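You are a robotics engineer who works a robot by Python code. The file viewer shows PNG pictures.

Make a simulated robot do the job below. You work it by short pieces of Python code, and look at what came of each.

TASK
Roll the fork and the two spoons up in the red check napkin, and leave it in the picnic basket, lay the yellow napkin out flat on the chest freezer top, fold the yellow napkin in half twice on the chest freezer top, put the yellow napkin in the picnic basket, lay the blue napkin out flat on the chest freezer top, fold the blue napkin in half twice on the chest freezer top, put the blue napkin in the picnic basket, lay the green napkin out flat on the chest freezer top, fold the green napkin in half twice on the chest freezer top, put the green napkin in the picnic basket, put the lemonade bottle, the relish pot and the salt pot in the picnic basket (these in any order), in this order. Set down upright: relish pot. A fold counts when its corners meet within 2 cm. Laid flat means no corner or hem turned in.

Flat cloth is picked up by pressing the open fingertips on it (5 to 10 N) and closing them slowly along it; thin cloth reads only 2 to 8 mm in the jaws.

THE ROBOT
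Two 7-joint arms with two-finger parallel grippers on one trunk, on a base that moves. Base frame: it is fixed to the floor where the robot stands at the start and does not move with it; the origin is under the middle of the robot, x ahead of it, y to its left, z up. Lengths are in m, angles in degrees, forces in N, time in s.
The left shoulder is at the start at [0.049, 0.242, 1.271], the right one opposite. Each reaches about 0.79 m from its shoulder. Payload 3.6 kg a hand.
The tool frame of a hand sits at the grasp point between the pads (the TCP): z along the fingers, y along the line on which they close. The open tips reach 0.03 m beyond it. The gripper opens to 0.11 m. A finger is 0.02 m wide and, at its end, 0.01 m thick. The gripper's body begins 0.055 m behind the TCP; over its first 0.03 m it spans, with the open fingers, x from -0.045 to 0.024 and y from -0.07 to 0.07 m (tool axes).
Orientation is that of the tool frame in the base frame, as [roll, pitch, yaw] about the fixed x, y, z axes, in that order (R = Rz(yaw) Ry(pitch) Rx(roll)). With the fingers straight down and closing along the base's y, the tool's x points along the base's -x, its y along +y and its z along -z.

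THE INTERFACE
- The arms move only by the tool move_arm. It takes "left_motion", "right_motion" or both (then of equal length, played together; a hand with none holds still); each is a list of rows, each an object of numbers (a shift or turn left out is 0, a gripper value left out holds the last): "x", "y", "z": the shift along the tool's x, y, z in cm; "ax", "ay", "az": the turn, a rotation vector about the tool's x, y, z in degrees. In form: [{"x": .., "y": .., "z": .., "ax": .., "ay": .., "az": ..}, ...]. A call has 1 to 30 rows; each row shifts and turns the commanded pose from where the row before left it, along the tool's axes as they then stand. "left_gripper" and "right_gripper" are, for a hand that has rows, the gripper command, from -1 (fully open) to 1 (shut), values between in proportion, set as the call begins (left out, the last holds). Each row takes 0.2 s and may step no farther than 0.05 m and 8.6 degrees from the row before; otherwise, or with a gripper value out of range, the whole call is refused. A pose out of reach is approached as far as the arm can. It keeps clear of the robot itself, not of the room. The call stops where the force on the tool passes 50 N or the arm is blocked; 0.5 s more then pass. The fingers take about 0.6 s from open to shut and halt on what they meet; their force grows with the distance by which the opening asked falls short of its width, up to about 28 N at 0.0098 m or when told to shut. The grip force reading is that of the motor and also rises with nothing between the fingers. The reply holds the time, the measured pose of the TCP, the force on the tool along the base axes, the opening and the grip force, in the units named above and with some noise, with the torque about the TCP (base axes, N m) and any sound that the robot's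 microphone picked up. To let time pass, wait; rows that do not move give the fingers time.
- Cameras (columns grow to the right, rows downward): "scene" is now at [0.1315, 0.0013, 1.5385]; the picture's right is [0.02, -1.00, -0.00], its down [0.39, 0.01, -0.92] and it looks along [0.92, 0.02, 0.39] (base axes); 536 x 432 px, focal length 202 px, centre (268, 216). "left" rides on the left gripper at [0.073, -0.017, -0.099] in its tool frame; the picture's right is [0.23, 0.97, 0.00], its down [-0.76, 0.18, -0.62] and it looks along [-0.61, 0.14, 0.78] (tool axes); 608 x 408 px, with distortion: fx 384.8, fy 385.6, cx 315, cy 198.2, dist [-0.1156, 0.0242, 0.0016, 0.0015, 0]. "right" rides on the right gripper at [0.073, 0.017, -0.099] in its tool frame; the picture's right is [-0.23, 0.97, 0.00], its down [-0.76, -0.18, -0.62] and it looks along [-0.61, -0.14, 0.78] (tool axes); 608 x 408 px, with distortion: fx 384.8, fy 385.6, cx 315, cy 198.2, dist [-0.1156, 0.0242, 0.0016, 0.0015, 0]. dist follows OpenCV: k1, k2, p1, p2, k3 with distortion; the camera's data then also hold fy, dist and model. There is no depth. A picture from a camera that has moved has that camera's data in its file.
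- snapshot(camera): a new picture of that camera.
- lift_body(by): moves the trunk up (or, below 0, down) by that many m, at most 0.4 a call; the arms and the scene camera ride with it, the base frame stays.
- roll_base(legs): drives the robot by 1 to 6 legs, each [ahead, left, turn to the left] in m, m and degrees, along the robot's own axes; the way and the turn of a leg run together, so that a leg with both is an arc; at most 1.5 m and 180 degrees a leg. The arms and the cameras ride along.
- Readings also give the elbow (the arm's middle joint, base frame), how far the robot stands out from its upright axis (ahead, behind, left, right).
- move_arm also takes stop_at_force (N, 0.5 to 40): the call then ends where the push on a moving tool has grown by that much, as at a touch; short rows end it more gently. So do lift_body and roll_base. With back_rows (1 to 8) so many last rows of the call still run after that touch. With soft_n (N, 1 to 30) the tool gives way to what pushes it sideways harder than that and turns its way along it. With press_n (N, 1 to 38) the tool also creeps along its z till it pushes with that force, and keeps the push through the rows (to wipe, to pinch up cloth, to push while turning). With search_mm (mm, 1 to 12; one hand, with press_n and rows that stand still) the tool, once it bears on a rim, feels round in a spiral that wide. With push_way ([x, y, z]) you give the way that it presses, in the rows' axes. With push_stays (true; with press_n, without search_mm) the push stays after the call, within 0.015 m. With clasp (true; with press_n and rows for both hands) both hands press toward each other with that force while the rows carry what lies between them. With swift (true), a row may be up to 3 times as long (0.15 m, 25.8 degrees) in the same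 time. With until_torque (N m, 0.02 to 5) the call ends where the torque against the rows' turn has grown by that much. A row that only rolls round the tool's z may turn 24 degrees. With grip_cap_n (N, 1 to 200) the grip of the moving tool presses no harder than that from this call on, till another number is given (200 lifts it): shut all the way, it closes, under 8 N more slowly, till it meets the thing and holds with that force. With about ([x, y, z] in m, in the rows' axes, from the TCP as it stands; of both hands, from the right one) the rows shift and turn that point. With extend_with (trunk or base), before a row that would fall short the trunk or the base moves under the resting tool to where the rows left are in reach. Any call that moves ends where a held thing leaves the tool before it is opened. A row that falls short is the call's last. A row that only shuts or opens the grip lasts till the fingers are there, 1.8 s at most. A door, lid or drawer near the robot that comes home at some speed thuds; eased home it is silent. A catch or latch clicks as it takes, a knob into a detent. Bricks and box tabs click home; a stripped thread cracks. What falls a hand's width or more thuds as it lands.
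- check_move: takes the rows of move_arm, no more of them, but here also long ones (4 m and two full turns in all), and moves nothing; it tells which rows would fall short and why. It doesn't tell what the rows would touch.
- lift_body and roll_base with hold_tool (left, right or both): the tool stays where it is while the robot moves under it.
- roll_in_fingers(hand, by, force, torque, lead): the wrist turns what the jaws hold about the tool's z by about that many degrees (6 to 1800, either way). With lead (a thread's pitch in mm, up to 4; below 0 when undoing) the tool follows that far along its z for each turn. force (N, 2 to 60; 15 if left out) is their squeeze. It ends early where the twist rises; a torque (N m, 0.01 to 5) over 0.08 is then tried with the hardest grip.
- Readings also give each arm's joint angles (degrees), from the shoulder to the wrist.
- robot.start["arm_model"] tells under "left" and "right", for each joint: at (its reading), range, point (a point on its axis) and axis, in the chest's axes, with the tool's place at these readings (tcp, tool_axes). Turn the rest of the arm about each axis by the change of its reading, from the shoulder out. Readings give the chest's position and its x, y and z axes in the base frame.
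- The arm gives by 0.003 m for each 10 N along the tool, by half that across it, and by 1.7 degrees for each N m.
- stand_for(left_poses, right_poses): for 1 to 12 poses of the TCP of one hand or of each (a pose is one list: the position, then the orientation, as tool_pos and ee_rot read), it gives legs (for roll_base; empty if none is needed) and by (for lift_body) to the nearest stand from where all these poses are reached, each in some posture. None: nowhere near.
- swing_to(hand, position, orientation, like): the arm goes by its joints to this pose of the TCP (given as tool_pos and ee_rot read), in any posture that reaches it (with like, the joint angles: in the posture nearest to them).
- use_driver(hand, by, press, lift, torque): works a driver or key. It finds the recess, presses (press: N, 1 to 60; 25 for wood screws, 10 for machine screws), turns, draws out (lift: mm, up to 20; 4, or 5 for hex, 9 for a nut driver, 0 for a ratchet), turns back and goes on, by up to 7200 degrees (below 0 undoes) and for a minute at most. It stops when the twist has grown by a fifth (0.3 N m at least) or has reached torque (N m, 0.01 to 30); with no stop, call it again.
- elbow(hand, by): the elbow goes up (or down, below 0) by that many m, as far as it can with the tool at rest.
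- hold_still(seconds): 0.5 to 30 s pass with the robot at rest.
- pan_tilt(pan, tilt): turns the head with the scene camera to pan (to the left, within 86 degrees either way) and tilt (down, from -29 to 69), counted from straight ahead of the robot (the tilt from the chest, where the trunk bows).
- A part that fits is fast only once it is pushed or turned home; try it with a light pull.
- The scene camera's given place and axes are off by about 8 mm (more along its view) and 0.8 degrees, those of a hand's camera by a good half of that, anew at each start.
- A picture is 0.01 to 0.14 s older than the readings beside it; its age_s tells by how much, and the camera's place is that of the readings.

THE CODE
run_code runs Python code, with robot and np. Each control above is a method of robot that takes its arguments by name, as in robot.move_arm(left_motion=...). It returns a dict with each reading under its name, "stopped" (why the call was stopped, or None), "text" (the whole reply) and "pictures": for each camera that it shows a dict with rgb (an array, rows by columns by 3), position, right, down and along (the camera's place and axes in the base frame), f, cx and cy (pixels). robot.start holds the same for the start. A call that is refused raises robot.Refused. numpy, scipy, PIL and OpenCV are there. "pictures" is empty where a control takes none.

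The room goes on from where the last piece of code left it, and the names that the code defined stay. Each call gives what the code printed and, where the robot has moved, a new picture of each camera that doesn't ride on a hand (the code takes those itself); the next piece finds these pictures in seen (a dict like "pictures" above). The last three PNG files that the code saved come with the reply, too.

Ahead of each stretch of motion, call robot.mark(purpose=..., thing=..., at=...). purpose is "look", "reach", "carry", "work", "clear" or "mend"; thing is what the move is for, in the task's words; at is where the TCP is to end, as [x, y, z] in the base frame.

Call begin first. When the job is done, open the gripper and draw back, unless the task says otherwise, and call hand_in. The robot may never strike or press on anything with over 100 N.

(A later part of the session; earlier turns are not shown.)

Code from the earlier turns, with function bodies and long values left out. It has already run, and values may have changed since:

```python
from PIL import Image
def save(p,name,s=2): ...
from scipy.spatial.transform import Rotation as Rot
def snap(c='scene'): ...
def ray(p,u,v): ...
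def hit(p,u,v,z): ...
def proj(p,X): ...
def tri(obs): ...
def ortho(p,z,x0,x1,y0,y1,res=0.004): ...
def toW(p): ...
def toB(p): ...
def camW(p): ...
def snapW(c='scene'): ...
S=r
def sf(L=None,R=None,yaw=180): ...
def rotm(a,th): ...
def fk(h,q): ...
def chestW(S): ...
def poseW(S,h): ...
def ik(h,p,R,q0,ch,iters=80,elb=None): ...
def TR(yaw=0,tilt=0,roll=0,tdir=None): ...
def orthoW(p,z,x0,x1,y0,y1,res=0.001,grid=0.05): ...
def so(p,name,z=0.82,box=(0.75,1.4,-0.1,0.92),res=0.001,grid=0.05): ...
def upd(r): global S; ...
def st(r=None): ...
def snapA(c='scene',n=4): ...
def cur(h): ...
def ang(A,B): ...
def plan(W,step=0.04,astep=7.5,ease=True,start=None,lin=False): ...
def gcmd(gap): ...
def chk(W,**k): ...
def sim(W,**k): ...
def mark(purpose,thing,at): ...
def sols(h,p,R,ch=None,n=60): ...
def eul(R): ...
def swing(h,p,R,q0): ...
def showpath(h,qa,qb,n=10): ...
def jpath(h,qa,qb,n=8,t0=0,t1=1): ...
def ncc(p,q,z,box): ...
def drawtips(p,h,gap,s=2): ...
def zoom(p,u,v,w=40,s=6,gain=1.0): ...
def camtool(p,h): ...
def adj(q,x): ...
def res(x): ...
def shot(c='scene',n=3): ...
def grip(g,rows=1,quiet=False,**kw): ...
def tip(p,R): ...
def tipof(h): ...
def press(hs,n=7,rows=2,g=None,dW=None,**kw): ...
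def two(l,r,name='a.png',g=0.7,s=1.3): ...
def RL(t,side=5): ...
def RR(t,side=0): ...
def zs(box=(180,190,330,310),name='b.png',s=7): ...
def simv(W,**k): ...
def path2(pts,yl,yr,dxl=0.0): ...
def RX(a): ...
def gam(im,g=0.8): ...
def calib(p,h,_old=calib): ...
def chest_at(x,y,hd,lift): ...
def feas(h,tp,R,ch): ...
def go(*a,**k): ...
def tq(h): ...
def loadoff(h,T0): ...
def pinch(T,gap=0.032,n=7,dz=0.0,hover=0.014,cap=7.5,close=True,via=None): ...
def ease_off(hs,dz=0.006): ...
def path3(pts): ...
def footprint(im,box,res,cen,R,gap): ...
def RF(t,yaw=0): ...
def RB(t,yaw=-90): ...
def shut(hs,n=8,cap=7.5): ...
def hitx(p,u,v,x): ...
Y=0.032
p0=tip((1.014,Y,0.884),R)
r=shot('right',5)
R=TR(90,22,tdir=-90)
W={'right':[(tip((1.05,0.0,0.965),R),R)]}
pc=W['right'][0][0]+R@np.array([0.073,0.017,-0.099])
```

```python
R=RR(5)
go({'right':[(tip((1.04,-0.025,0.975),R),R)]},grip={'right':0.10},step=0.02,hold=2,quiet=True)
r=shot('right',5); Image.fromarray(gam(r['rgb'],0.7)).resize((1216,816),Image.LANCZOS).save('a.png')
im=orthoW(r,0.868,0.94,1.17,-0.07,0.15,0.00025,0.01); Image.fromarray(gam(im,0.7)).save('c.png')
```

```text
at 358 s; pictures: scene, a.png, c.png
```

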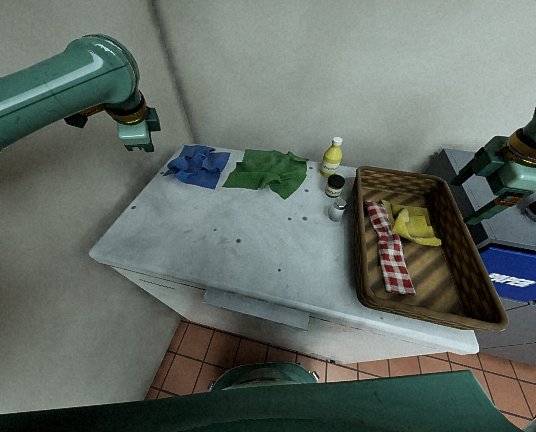

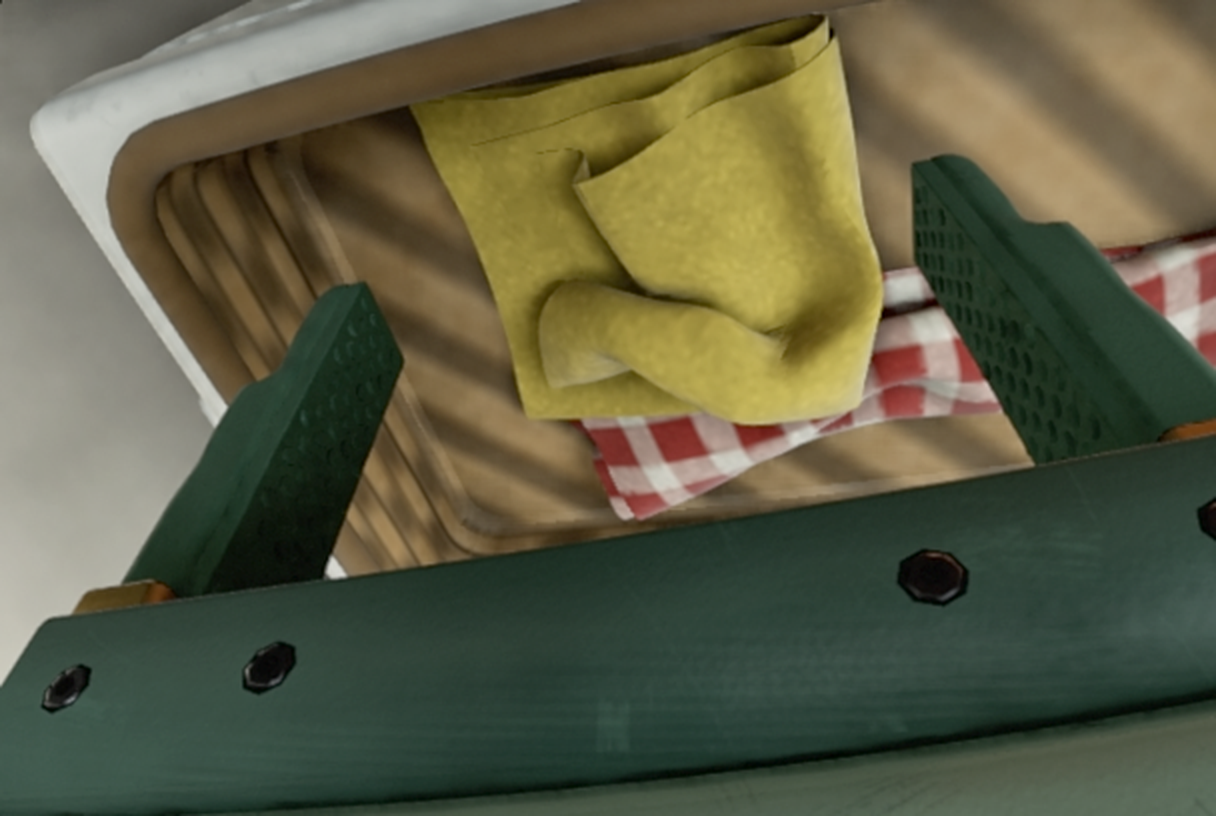

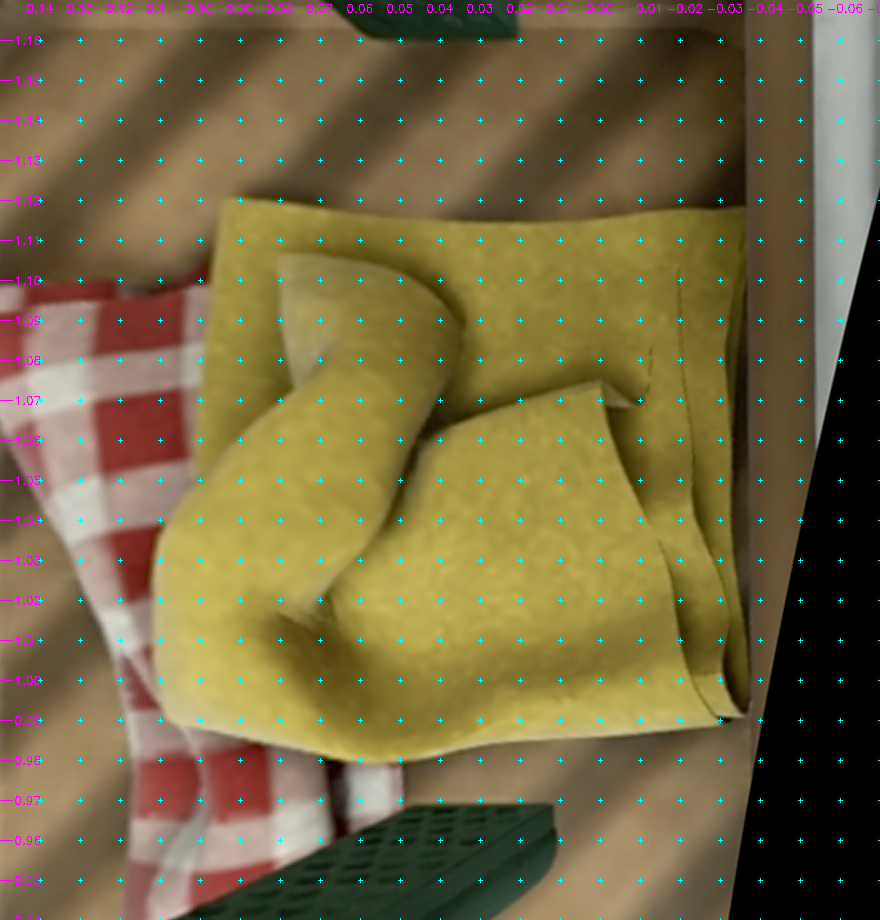

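```python
R=TR(180)
mark('mend','yellow napkin',tip((1.087,0.055,0.876),R))
W={'right':[(tip((1.07,0.02,0.965),TR(135)),TR(135)),(tip((1.087,0.055,0.925),R),R)]}
simv(W); print(chk(W))
go(W,grip={'right':0.06},step=0.02,hold=2)
r2=shot('right',5); Image.fromarray(gam(r2['rgb'],0.7)).resize((1216,816),Image.LANCZOS).save('a.png')
box=(0.98,1.15,-0.04,0.14); im=gam(orthoW(r2,0.868,*box,0.0002,0.01),0.7); footprint(im,box,0.0002,(1.087,0.055),R,0.06); Image.fromarray(im).save('c.png')
```

```text
right err 0.0002 q [  61.   57.  -40.   92.  121. -136.  -89.] elb [ 0.86 -0.1   1.07] maxY -0.104 minZ 1.072 margin j6 28
rows 14 | every row is in reach
every row is in reach
t 361.4 stopped None | base [0.4864 0.2987] 17.6 chest [0.5379 0.3142 1.1706] pitch 9.4 out [0.65, 0.32, 0.48, 0.57]
  left [0.9995 0.7207 1.0378] z [ 0.33  0.34 -0.88] y [0.78 0.43 0.45] F [ 0.4  0.2 -0.4] gap 0.0 g 8.6 elb [0.68 0.79 1.17] q [  98   38  -80   90   98 -114    9]
  right [1.0868 0.0553 0.9553] z [-0.  0. -1.] y [-0.01 -1.   -0.  ] F [-0.2 -0.1 -0.2] gap 0.0596 g 0.0 elb [ 0.86 -0.11  1.08] q [  64   59  -43   92  121 -132  -90]
at 361 s; pictures: scene, a.png, c.png
```

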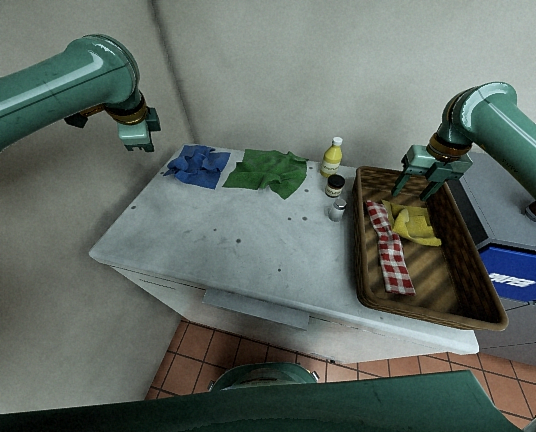

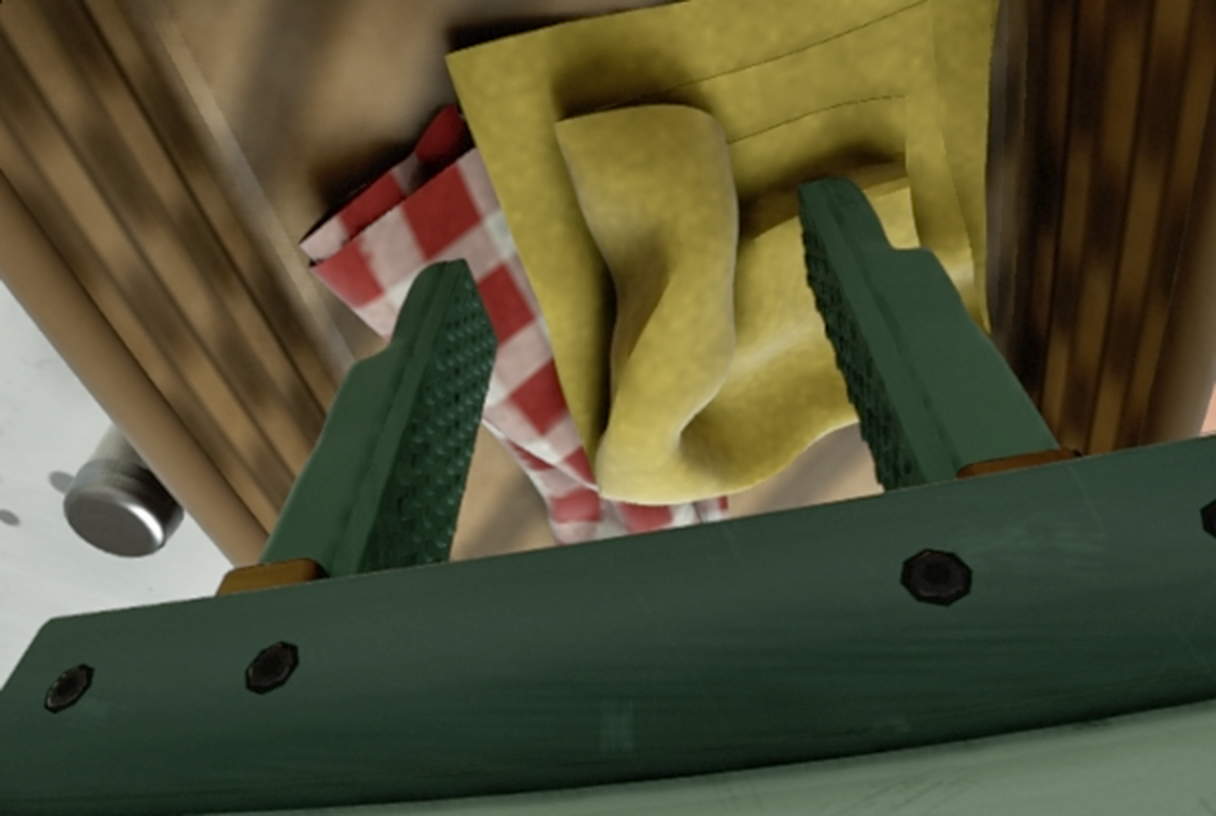

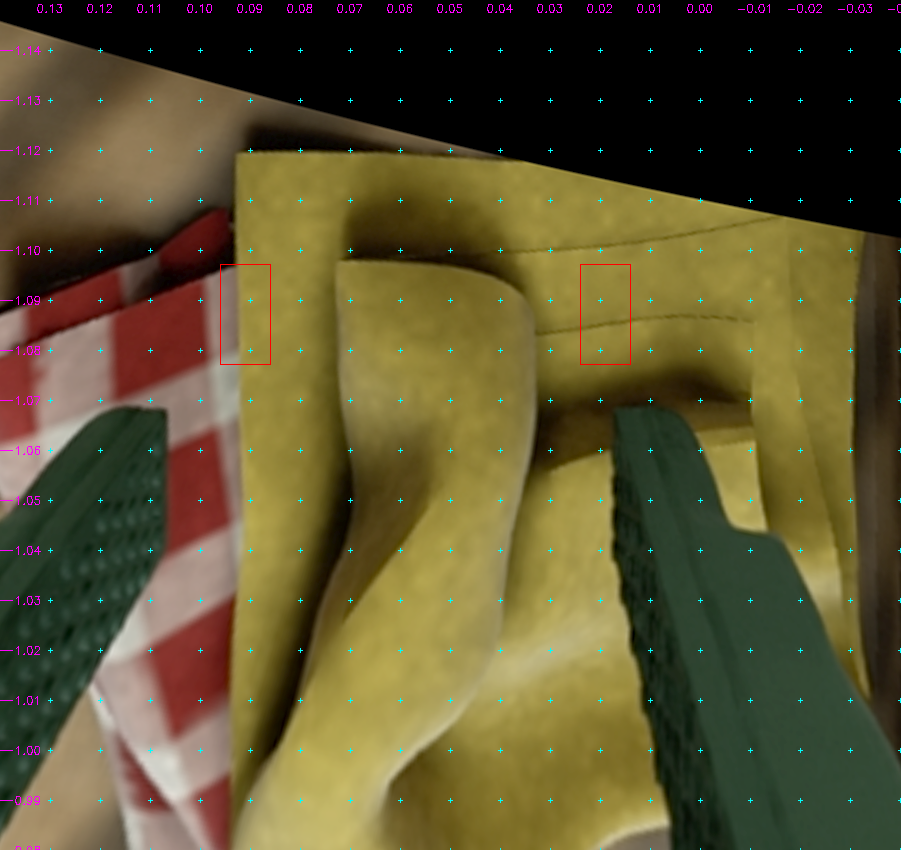

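```python
R=RF(4,0)@Rot.from_euler('z',180,degrees=True).as_matrix()
print(R.round(2))
mark('mend','yellow napkin',tip((1.084,0.045,0.863),R))
go({'right':[(tip((1.084,0.0545,0.885),R),R),(tip((1.084,0.0545,0.870),R),R)]},grip={'right':0.053},step=0.015,hold=2,quiet=True)
T0={'right':tq('right')}
print(toW(S['right_contact_force']))
press(['right'],4,rows=6)
print(loadoff('right',T0))
r2=shot('right',5); Image.fromarray(gam(r2['rgb'],0.7)).resize((1216,816),Image.LANCZOS).save('a.png')
```

```text
[[ 1.    0.    0.  ]
 [ 0.   -1.    0.07]
 [ 0.   -0.07 -1.  ]]
[-0.5964 -0.0658 -0.2   ]
press [('right', array([1.0843, 0.0549, 0.864 ]), array([-1.6,  0.7,  3.7]), 0.0525, 0.1)] None 364.4
(np.float64(0.05025297613262763), np.float64(-3.8432579782889142))
at 365 s; pictures: scene, a.png
```

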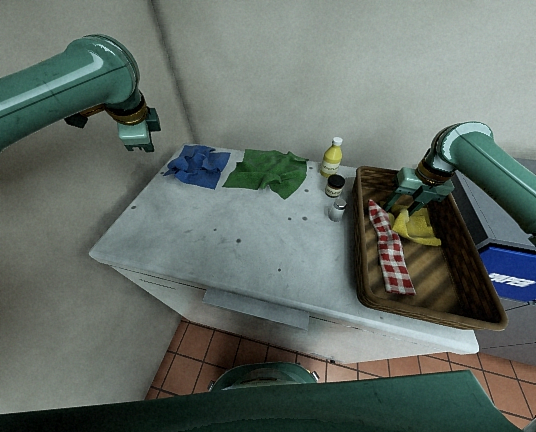

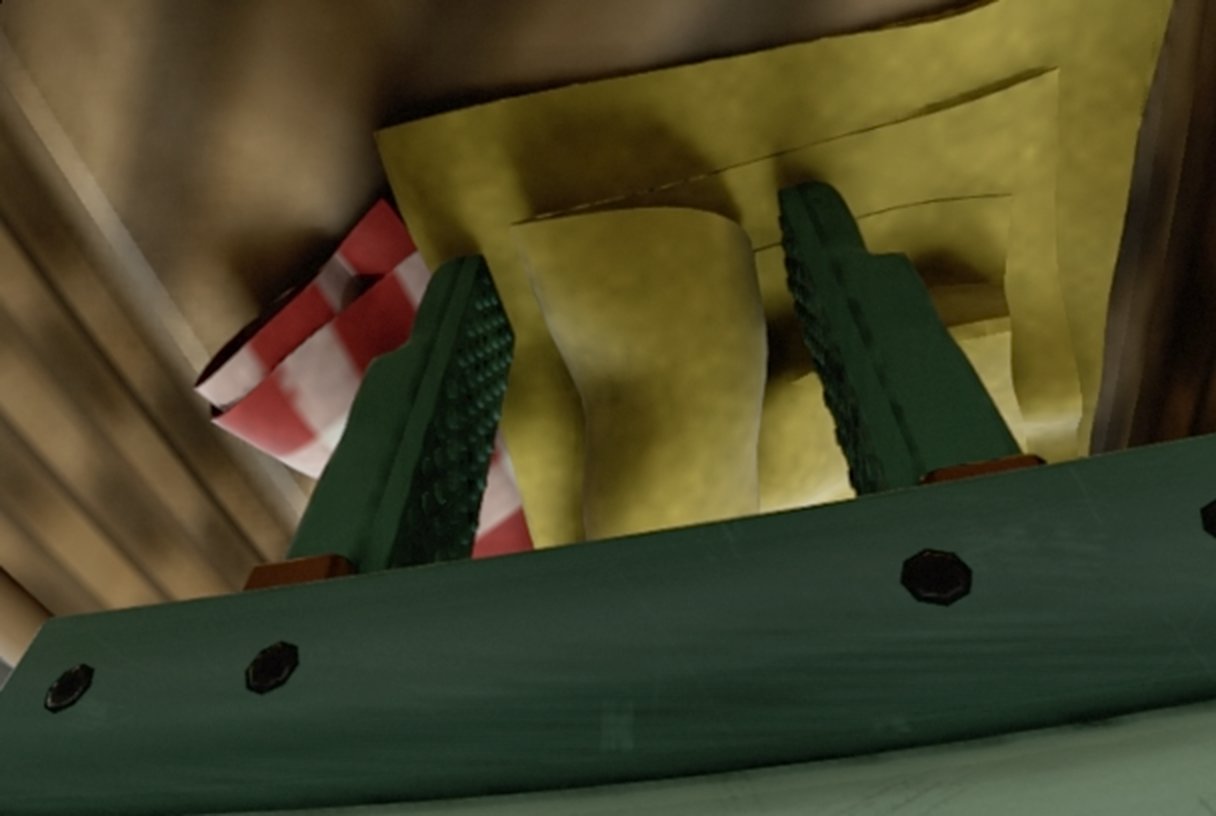

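```python
upd(robot.move_arm(right_motion=[{'ax':-1.5},{'ax':-1.5},{'x':0.0},{'x':0.0},{'x':0.0}],press_n=5))
print(tipof('right'),cur('right')[1][:,2],loadoff('right',T0))
```

```text
[1.084  0.0545 0.8621] [-0.0018  0.0209 -0.9998] (np.float64(0.017474683183426185), np.float64(-5.78602333506349))
at 366 s; pictures: scene
```

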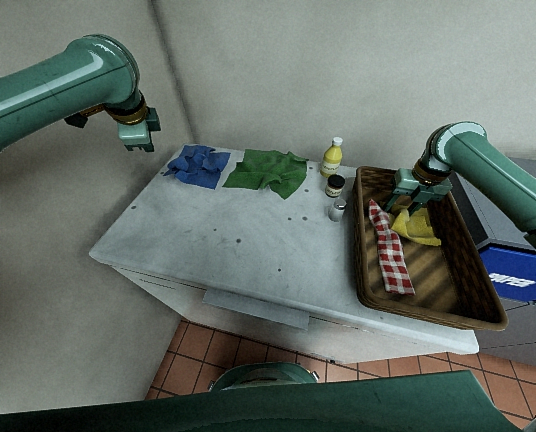

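```python
upd(robot.move_arm(right_motion=[{'ax':-0.6},{'x':0.0},{'x':0.0}],press_n=5))
print(tipof('right'),cur('right')[1][:,2],loadoff('right',T0))
press(['right'],5,rows=2,g=0.069,dW=[0,-0.008,0])
print(loadoff('right',T0))
r2=shot('right',5); Image.fromarray(gam(r2['rgb'],0.7)).resize((1216,816),Image.LANCZOS).save('a.png')
```

```text
[1.0841 0.0542 0.8619] [ 0.0017  0.014  -0.9999] (np.float64(0.010097885878156918), np.float64(-5.88060813865312))
press [('right', array([1.0843, 0.0466, 0.8622]), array([-0.1,  2.3,  3.7]), 0.0685, 0.0)] None 368.0
(np.float64(0.042970137605584234), np.float64(-3.8778399944030664))
at 368 s; pictures: scene, a.png
```

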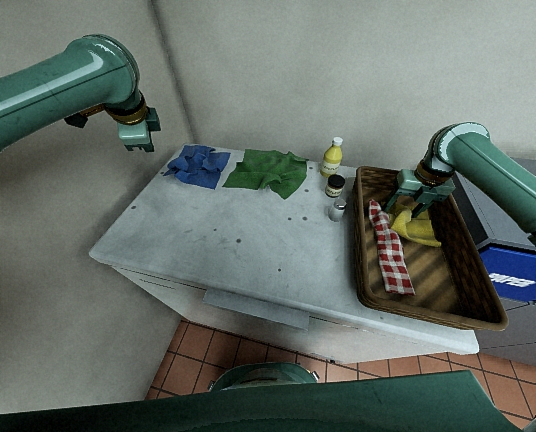

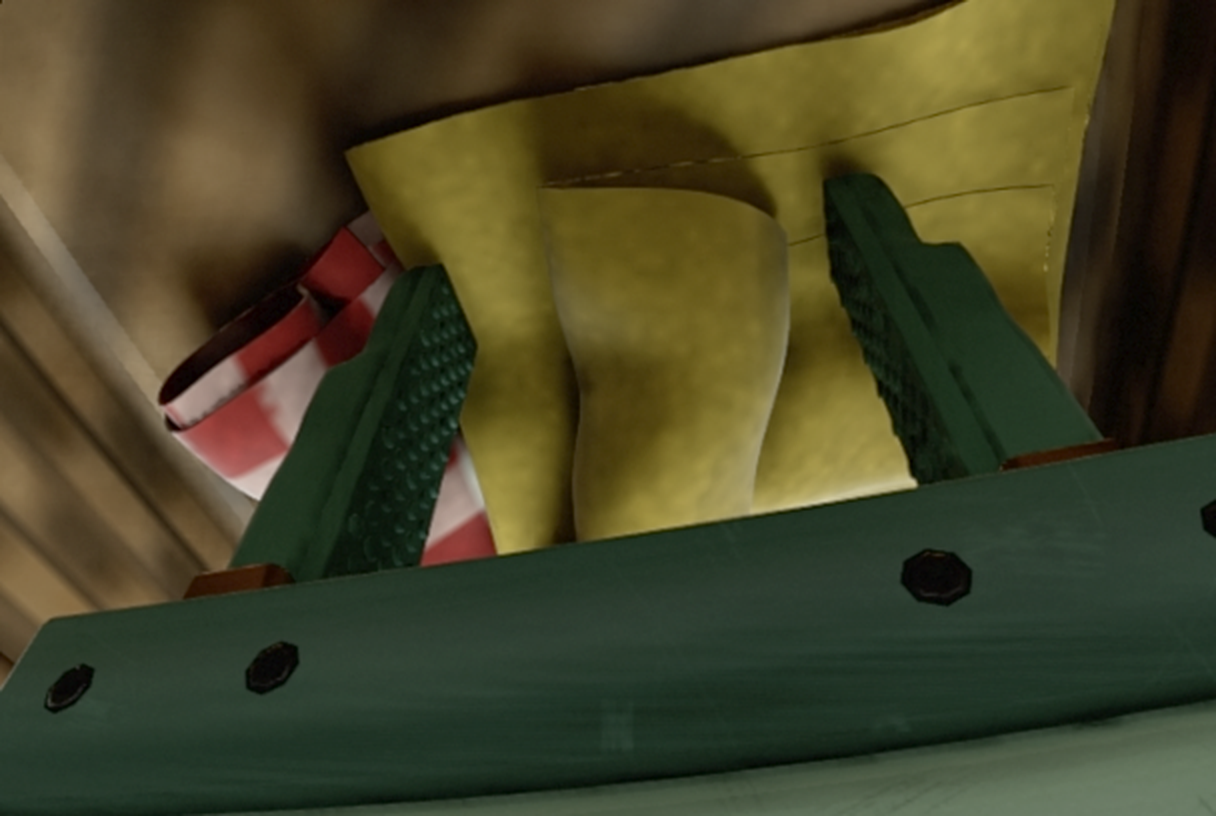

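```python
p,Rc=cur('right')
R=TR(135)
go({'right':[(p+[0,0,0.035],Rc),(tip((1.075,0.02,0.93),TR(150)),TR(150))]},step=0.02,hold=2,quiet=True)
r2=shot('right',5); Image.fromarray(gam(r2['rgb'],0.7)).resize((1216,816),Image.LANCZOS).save('a.png')
box=(0.96,1.15,-0.06,0.13); im=gam(orthoW(r2,0.865,*box,0.0002,0.01),0.7); Image.fromarray(im).save('c.png')
q=zs((340,170,470,280),'b.png',7)
```

```text
at 370 s; pictures: scene, a.png, c.png, b.png
```

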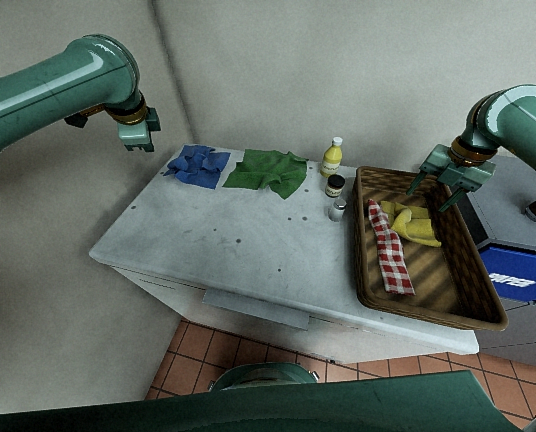

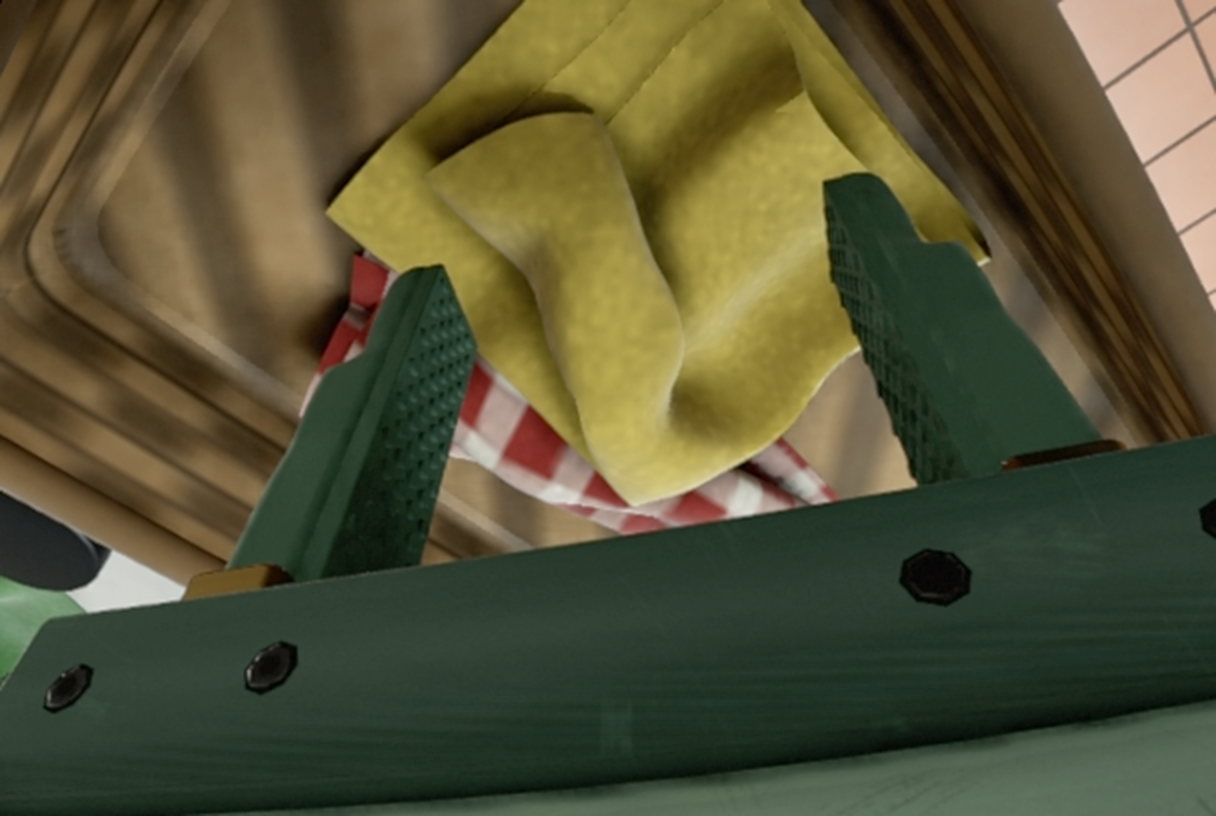

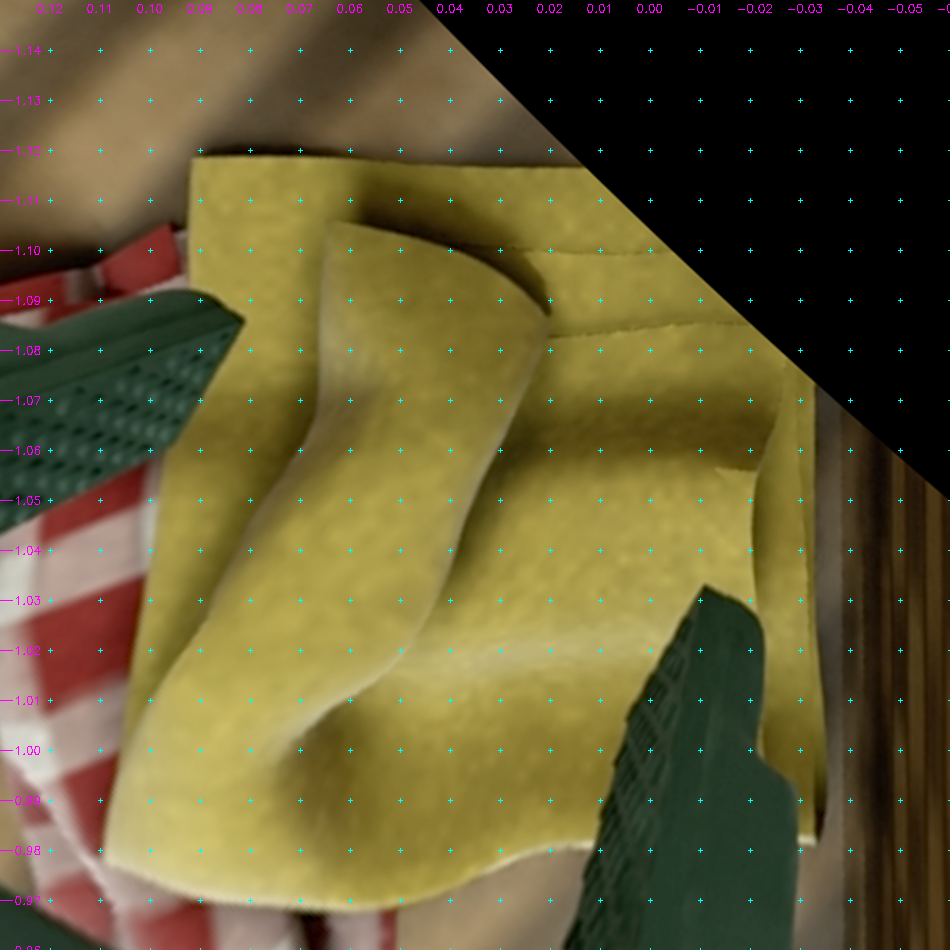

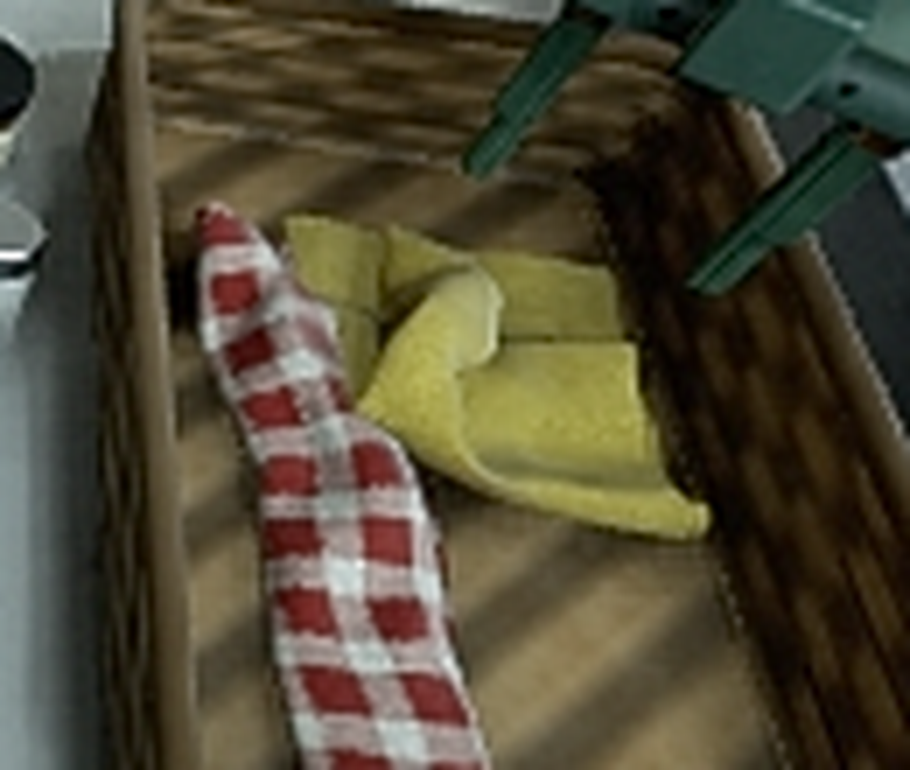

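```python
R=TR(90)
mark('mend','yellow napkin',tip((1.053,-0.003,0.862),R))
go({'right':[(tip((1.0435,-0.003,0.90),R),R),(tip((1.0435,-0.003,0.878),R),R)]},grip={'right':0.057},step=0.02,hold=2,quiet=True)
r2=shot('right',5); Image.fromarray(gam(r2['rgb'],0.7)).resize((1216,816),Image.LANCZOS).save('b.png')
box=(0.96,1.15,-0.06,0.13); im=gam(orthoW(r2,0.865,*box,0.0002,0.01),0.7); footprint(im,box,0.0002,(1.0435,-0.003),R,0.057); Image.fromarray(im).save('c.png')
```

```text
at 373 s; pictures: scene, b.png, c.png
```

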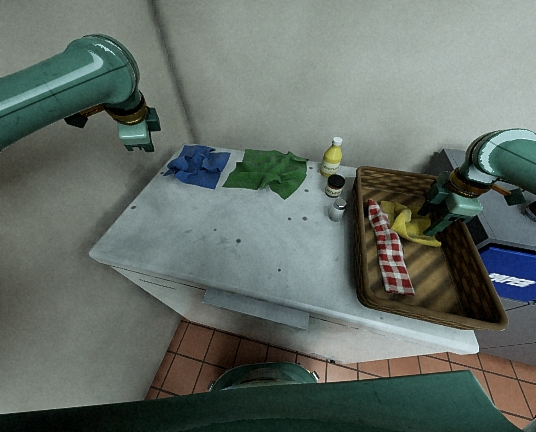

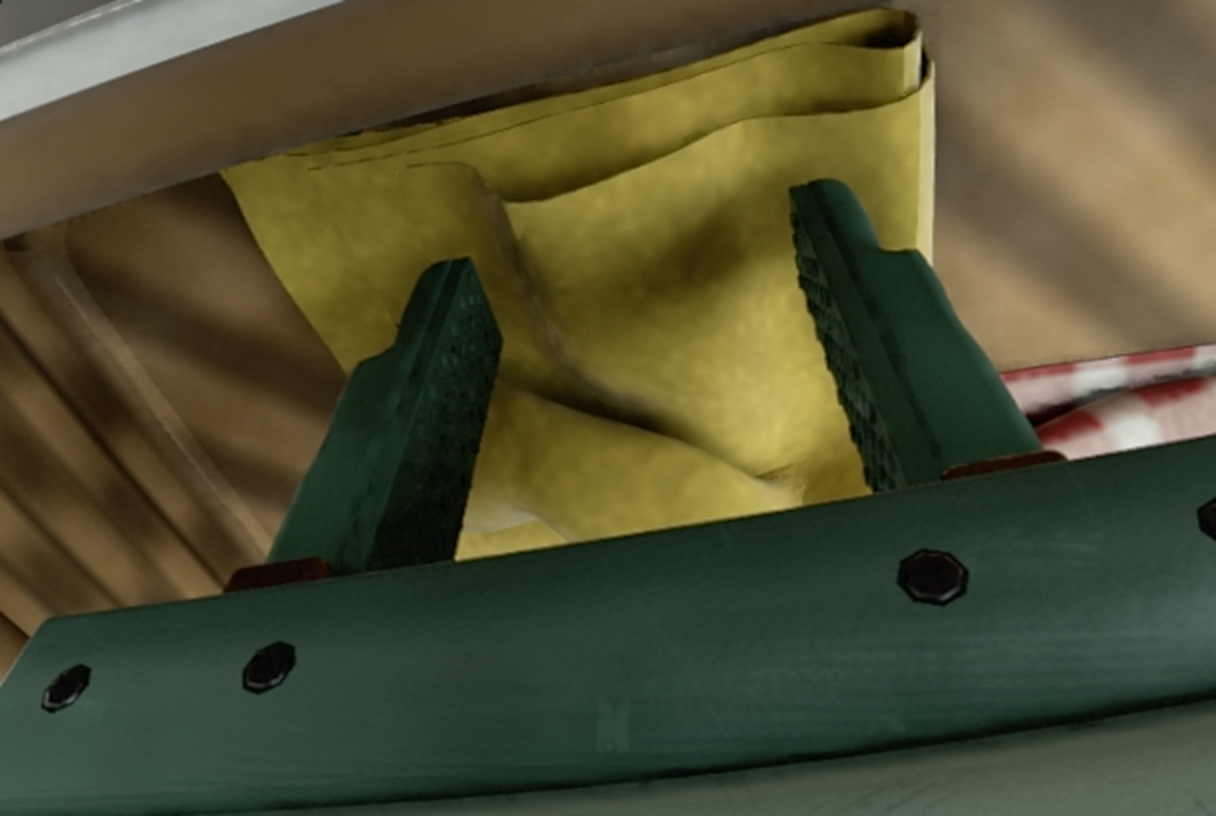

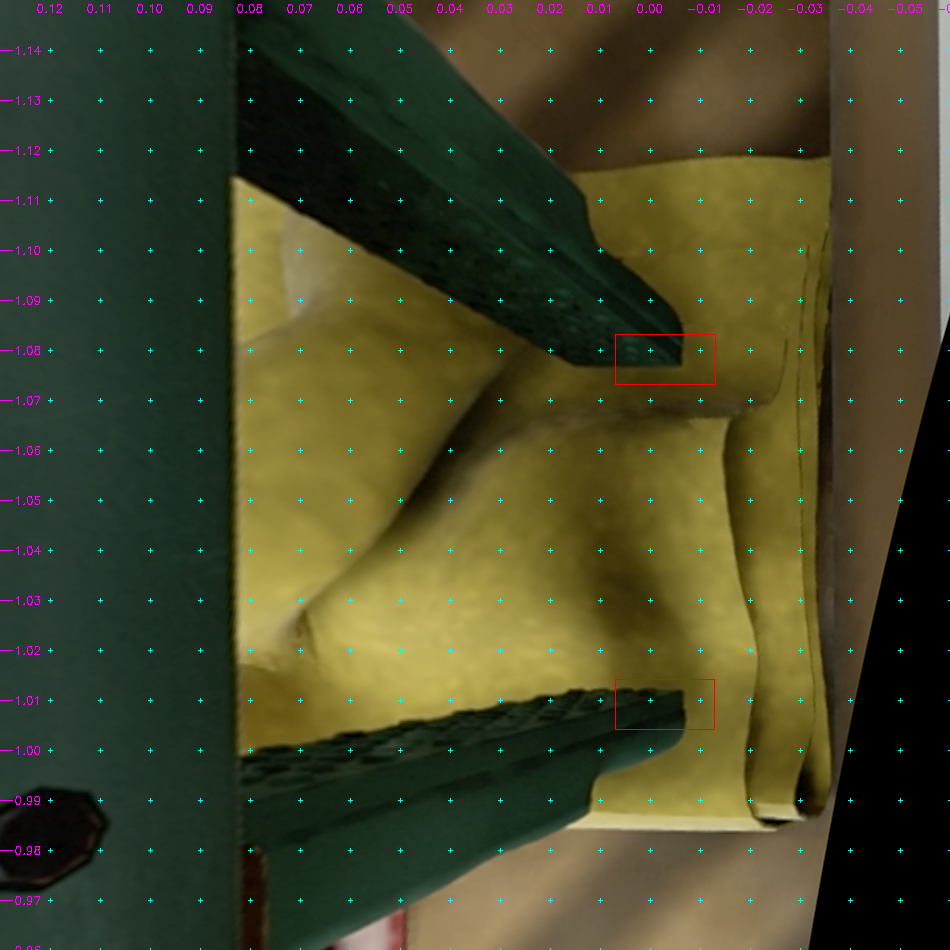

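```python
go({'right':[(tip((1.0425,-0.003,0.867),R),R)]},step=0.015,hold=1,quiet=True)
T0={'right':tq('right')}
press(['right'],5,rows=5)
print(loadoff('right',T0))
def level(h,T0,lim,n,k=0.6,want=0.0):
    for it in range(3):
        y=loadoff(h,T0)[0]-want; print('  off',round(y+want,4))
        if abs(y)<0.4*lim: break
        upd(robot.move_arm(**{h+'_motion':[{'ax':float(-k*np.clip(y/lim,-1,1))},{'x':0.0},{'x':0.0}]},press_n=n))
level('right',T0,0.033,5)
press(['right'],5,rows=2,g=0.075,dW=[0.009,0,0])
print(loadoff('right',T0))
r2=shot('right',5); Image.fromarray(gam(r2['rgb'],0.7)).resize((1216,816),Image.LANCZOS).save('b.png')
im=gam(orthoW(r2,0.863,*box,0.0002,0.01),0.7); Image.fromarray(im).save('c.png')
```

```text
press [('right', array([ 1.0426, -0.003 ,  0.8626]), array([0.9, 0.4, 5. ]), 0.0569, 0.1)] None 374.9
(np.float64(0.012493452977627363), np.float64(-5.496744979340154))
  off 0.0125
press [('right', array([ 1.0506, -0.0027,  0.8627]), array([-1.7, -0.2,  3.4]), 0.0748, 0.1)] None 375.7
(np.float64(-0.02220084398804707), np.float64(-3.902729517172889))
at 376 s; pictures: scene, b.png, c.png
```

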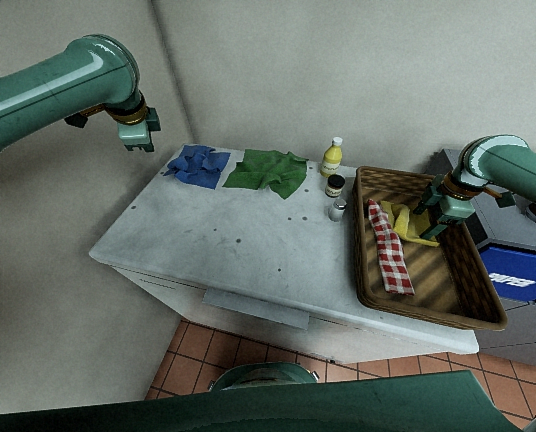

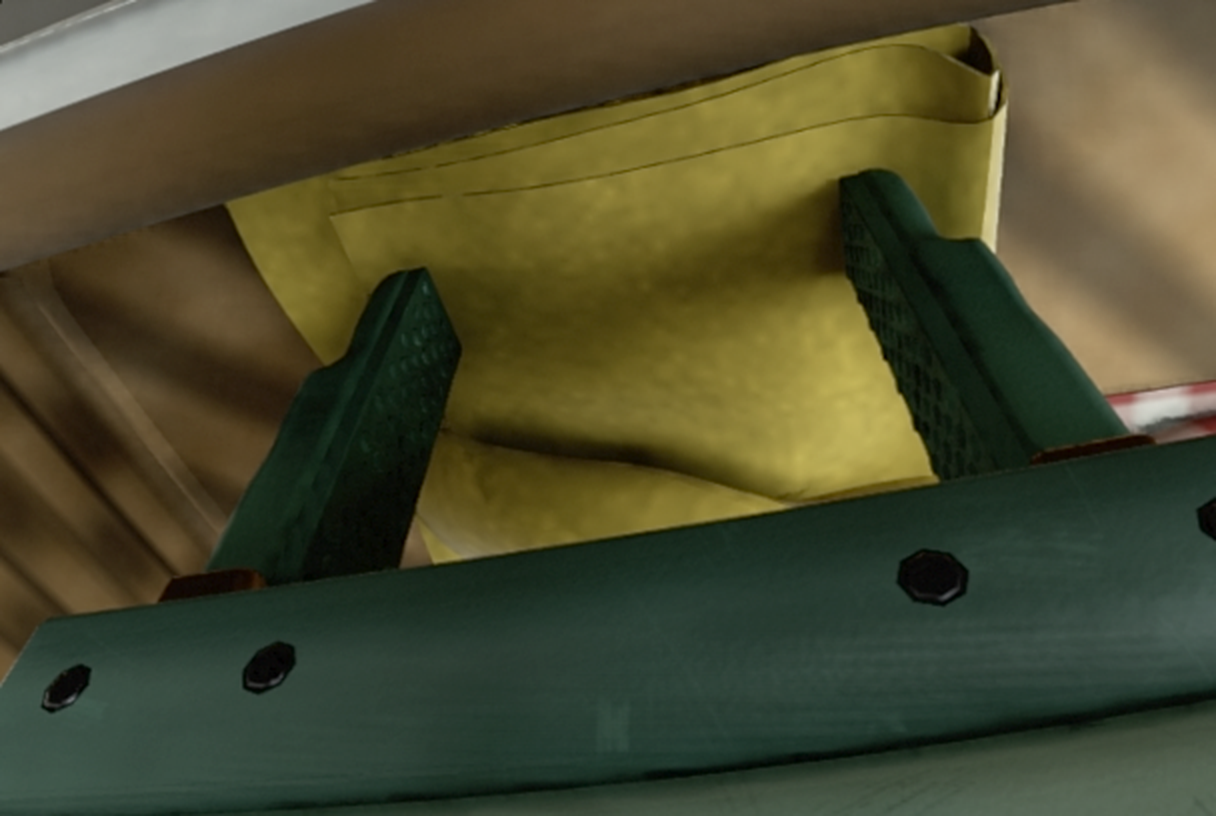

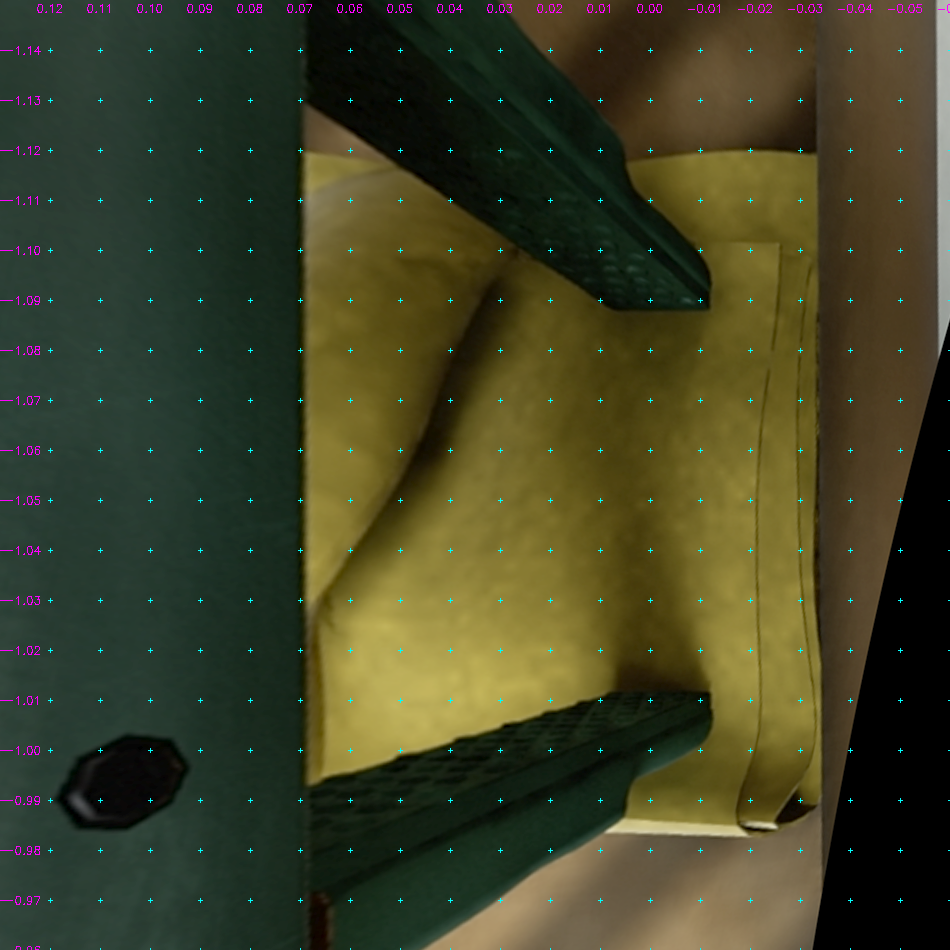

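```python
upd(robot.move_arm(right_motion=[{'ax':-4.0},{'ax':-4.0}],about=[0,-0.039,0.03],press_n=3))
press(['right'],2.5,rows=3,dW=[0.012,-0.002,0])
r2=shot('right',5); Image.fromarray(gam(r2['rgb'],0.7)).resize((1216,816),Image.LANCZOS).save('b.png')
im=gam(orthoW(r2,0.863,*box,0.0002,0.01),0.7); Image.fromarray(im).save('c.png')
```

```text
press [('right', array([ 1.063 , -0.0043,  0.8683]), array([-2.4,  0.8,  4.8]), 0.0743, 0.1)] None 377.7
at 378 s; pictures: scene, b.png, c.png
```

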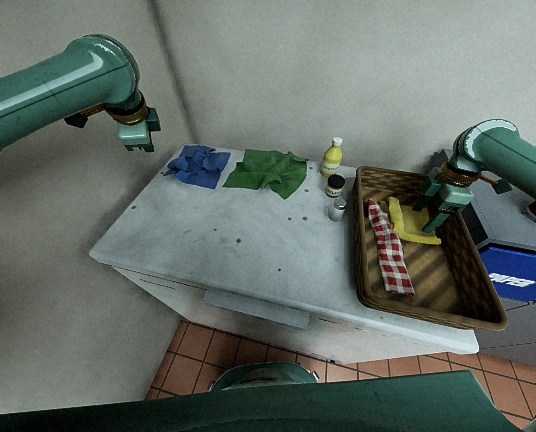

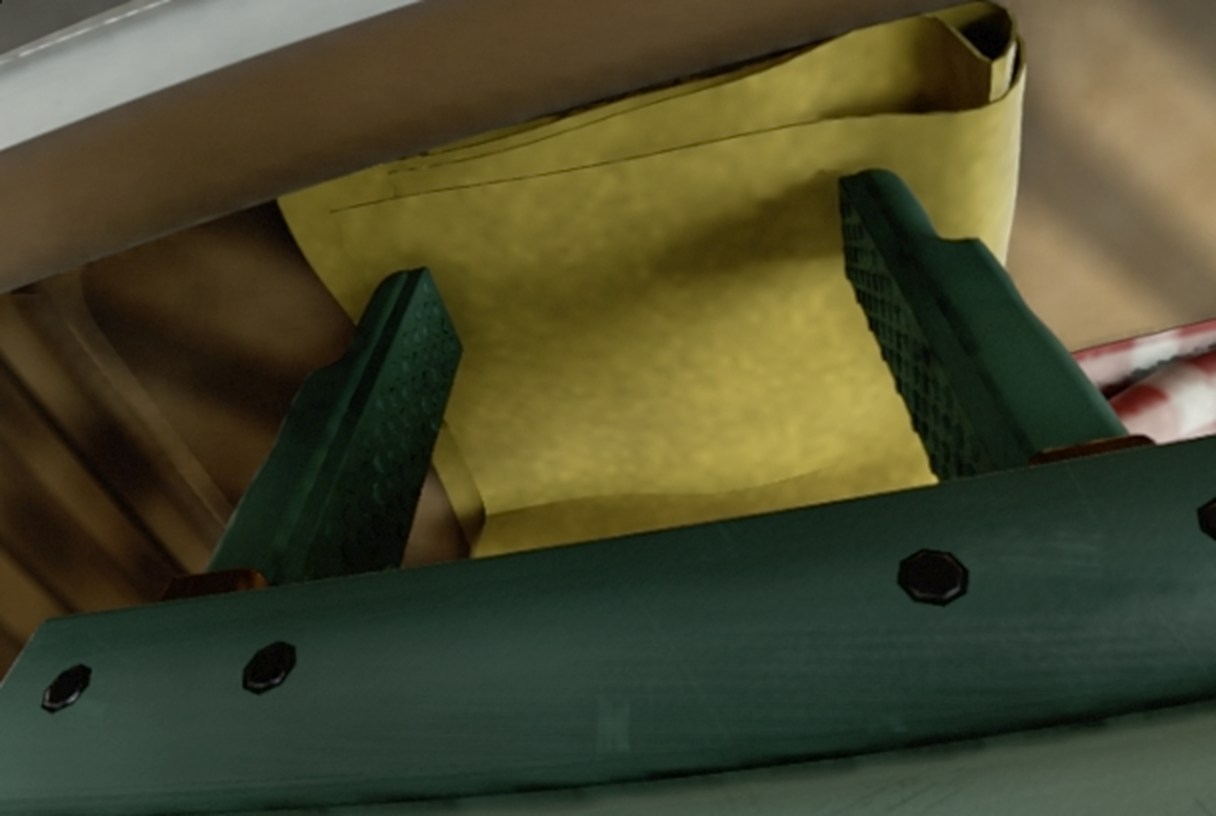

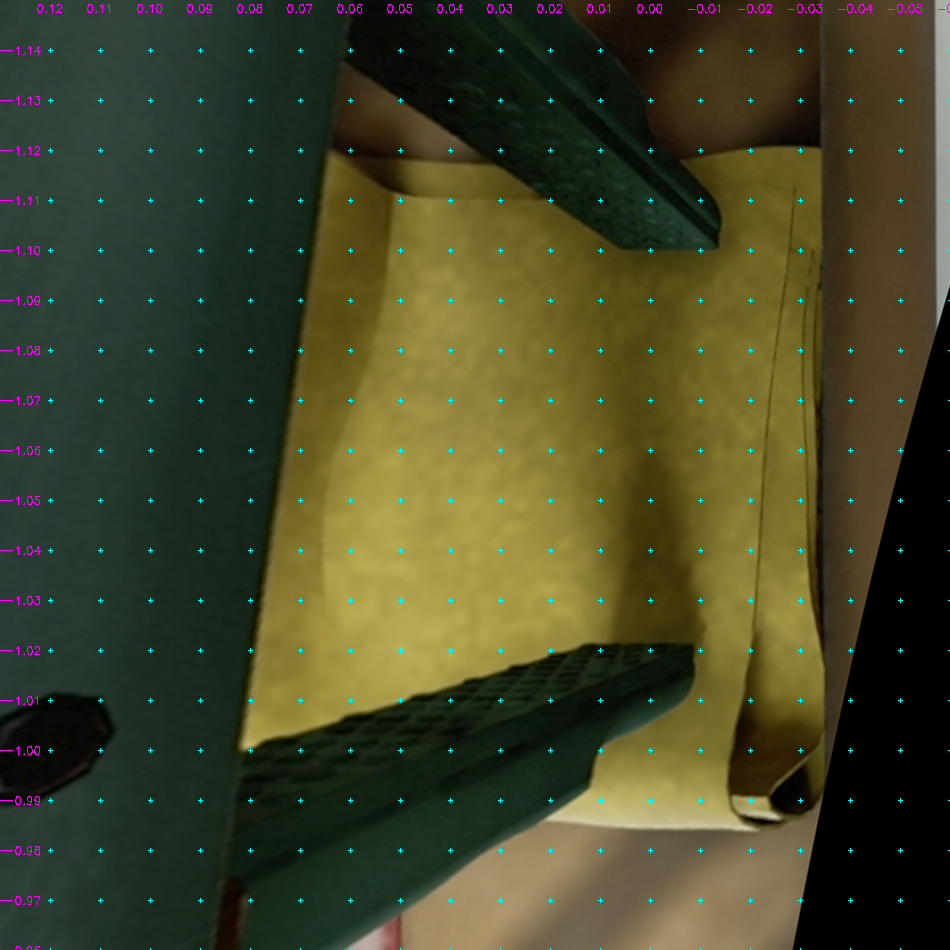

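```python
p,Rc=cur('right')
R=TR(0)
W={'right':[(p+[0,0,0.03],Rc),(tip((1.115,0.0,0.915),R),R)]}
simv(W)
go(W,grip={'right':0.03},step=0.02,hold=2,quiet=True)
r2=shot('right',5); Image.fromarray(gam(r2['rgb'],0.6)).resize((1216,816),Image.LANCZOS).save('a.png')
im=gam(orthoW(r2,0.863,1.06,1.15,-0.06,0.03,0.0001,0.01),0.6); Image.fromarray(im).save('c.png')
q=zs((340,170,470,280),'b.png',7)
```

```text
right err 0.0001 q [  77.   65.  -64.   80.  118. -115.   69.] elb [ 0.85 -0.12  1.12] maxY -0.123 minZ 1.100 margin j5 38
at 381 s; pictures: scene, a.png, c.png, b.png
```

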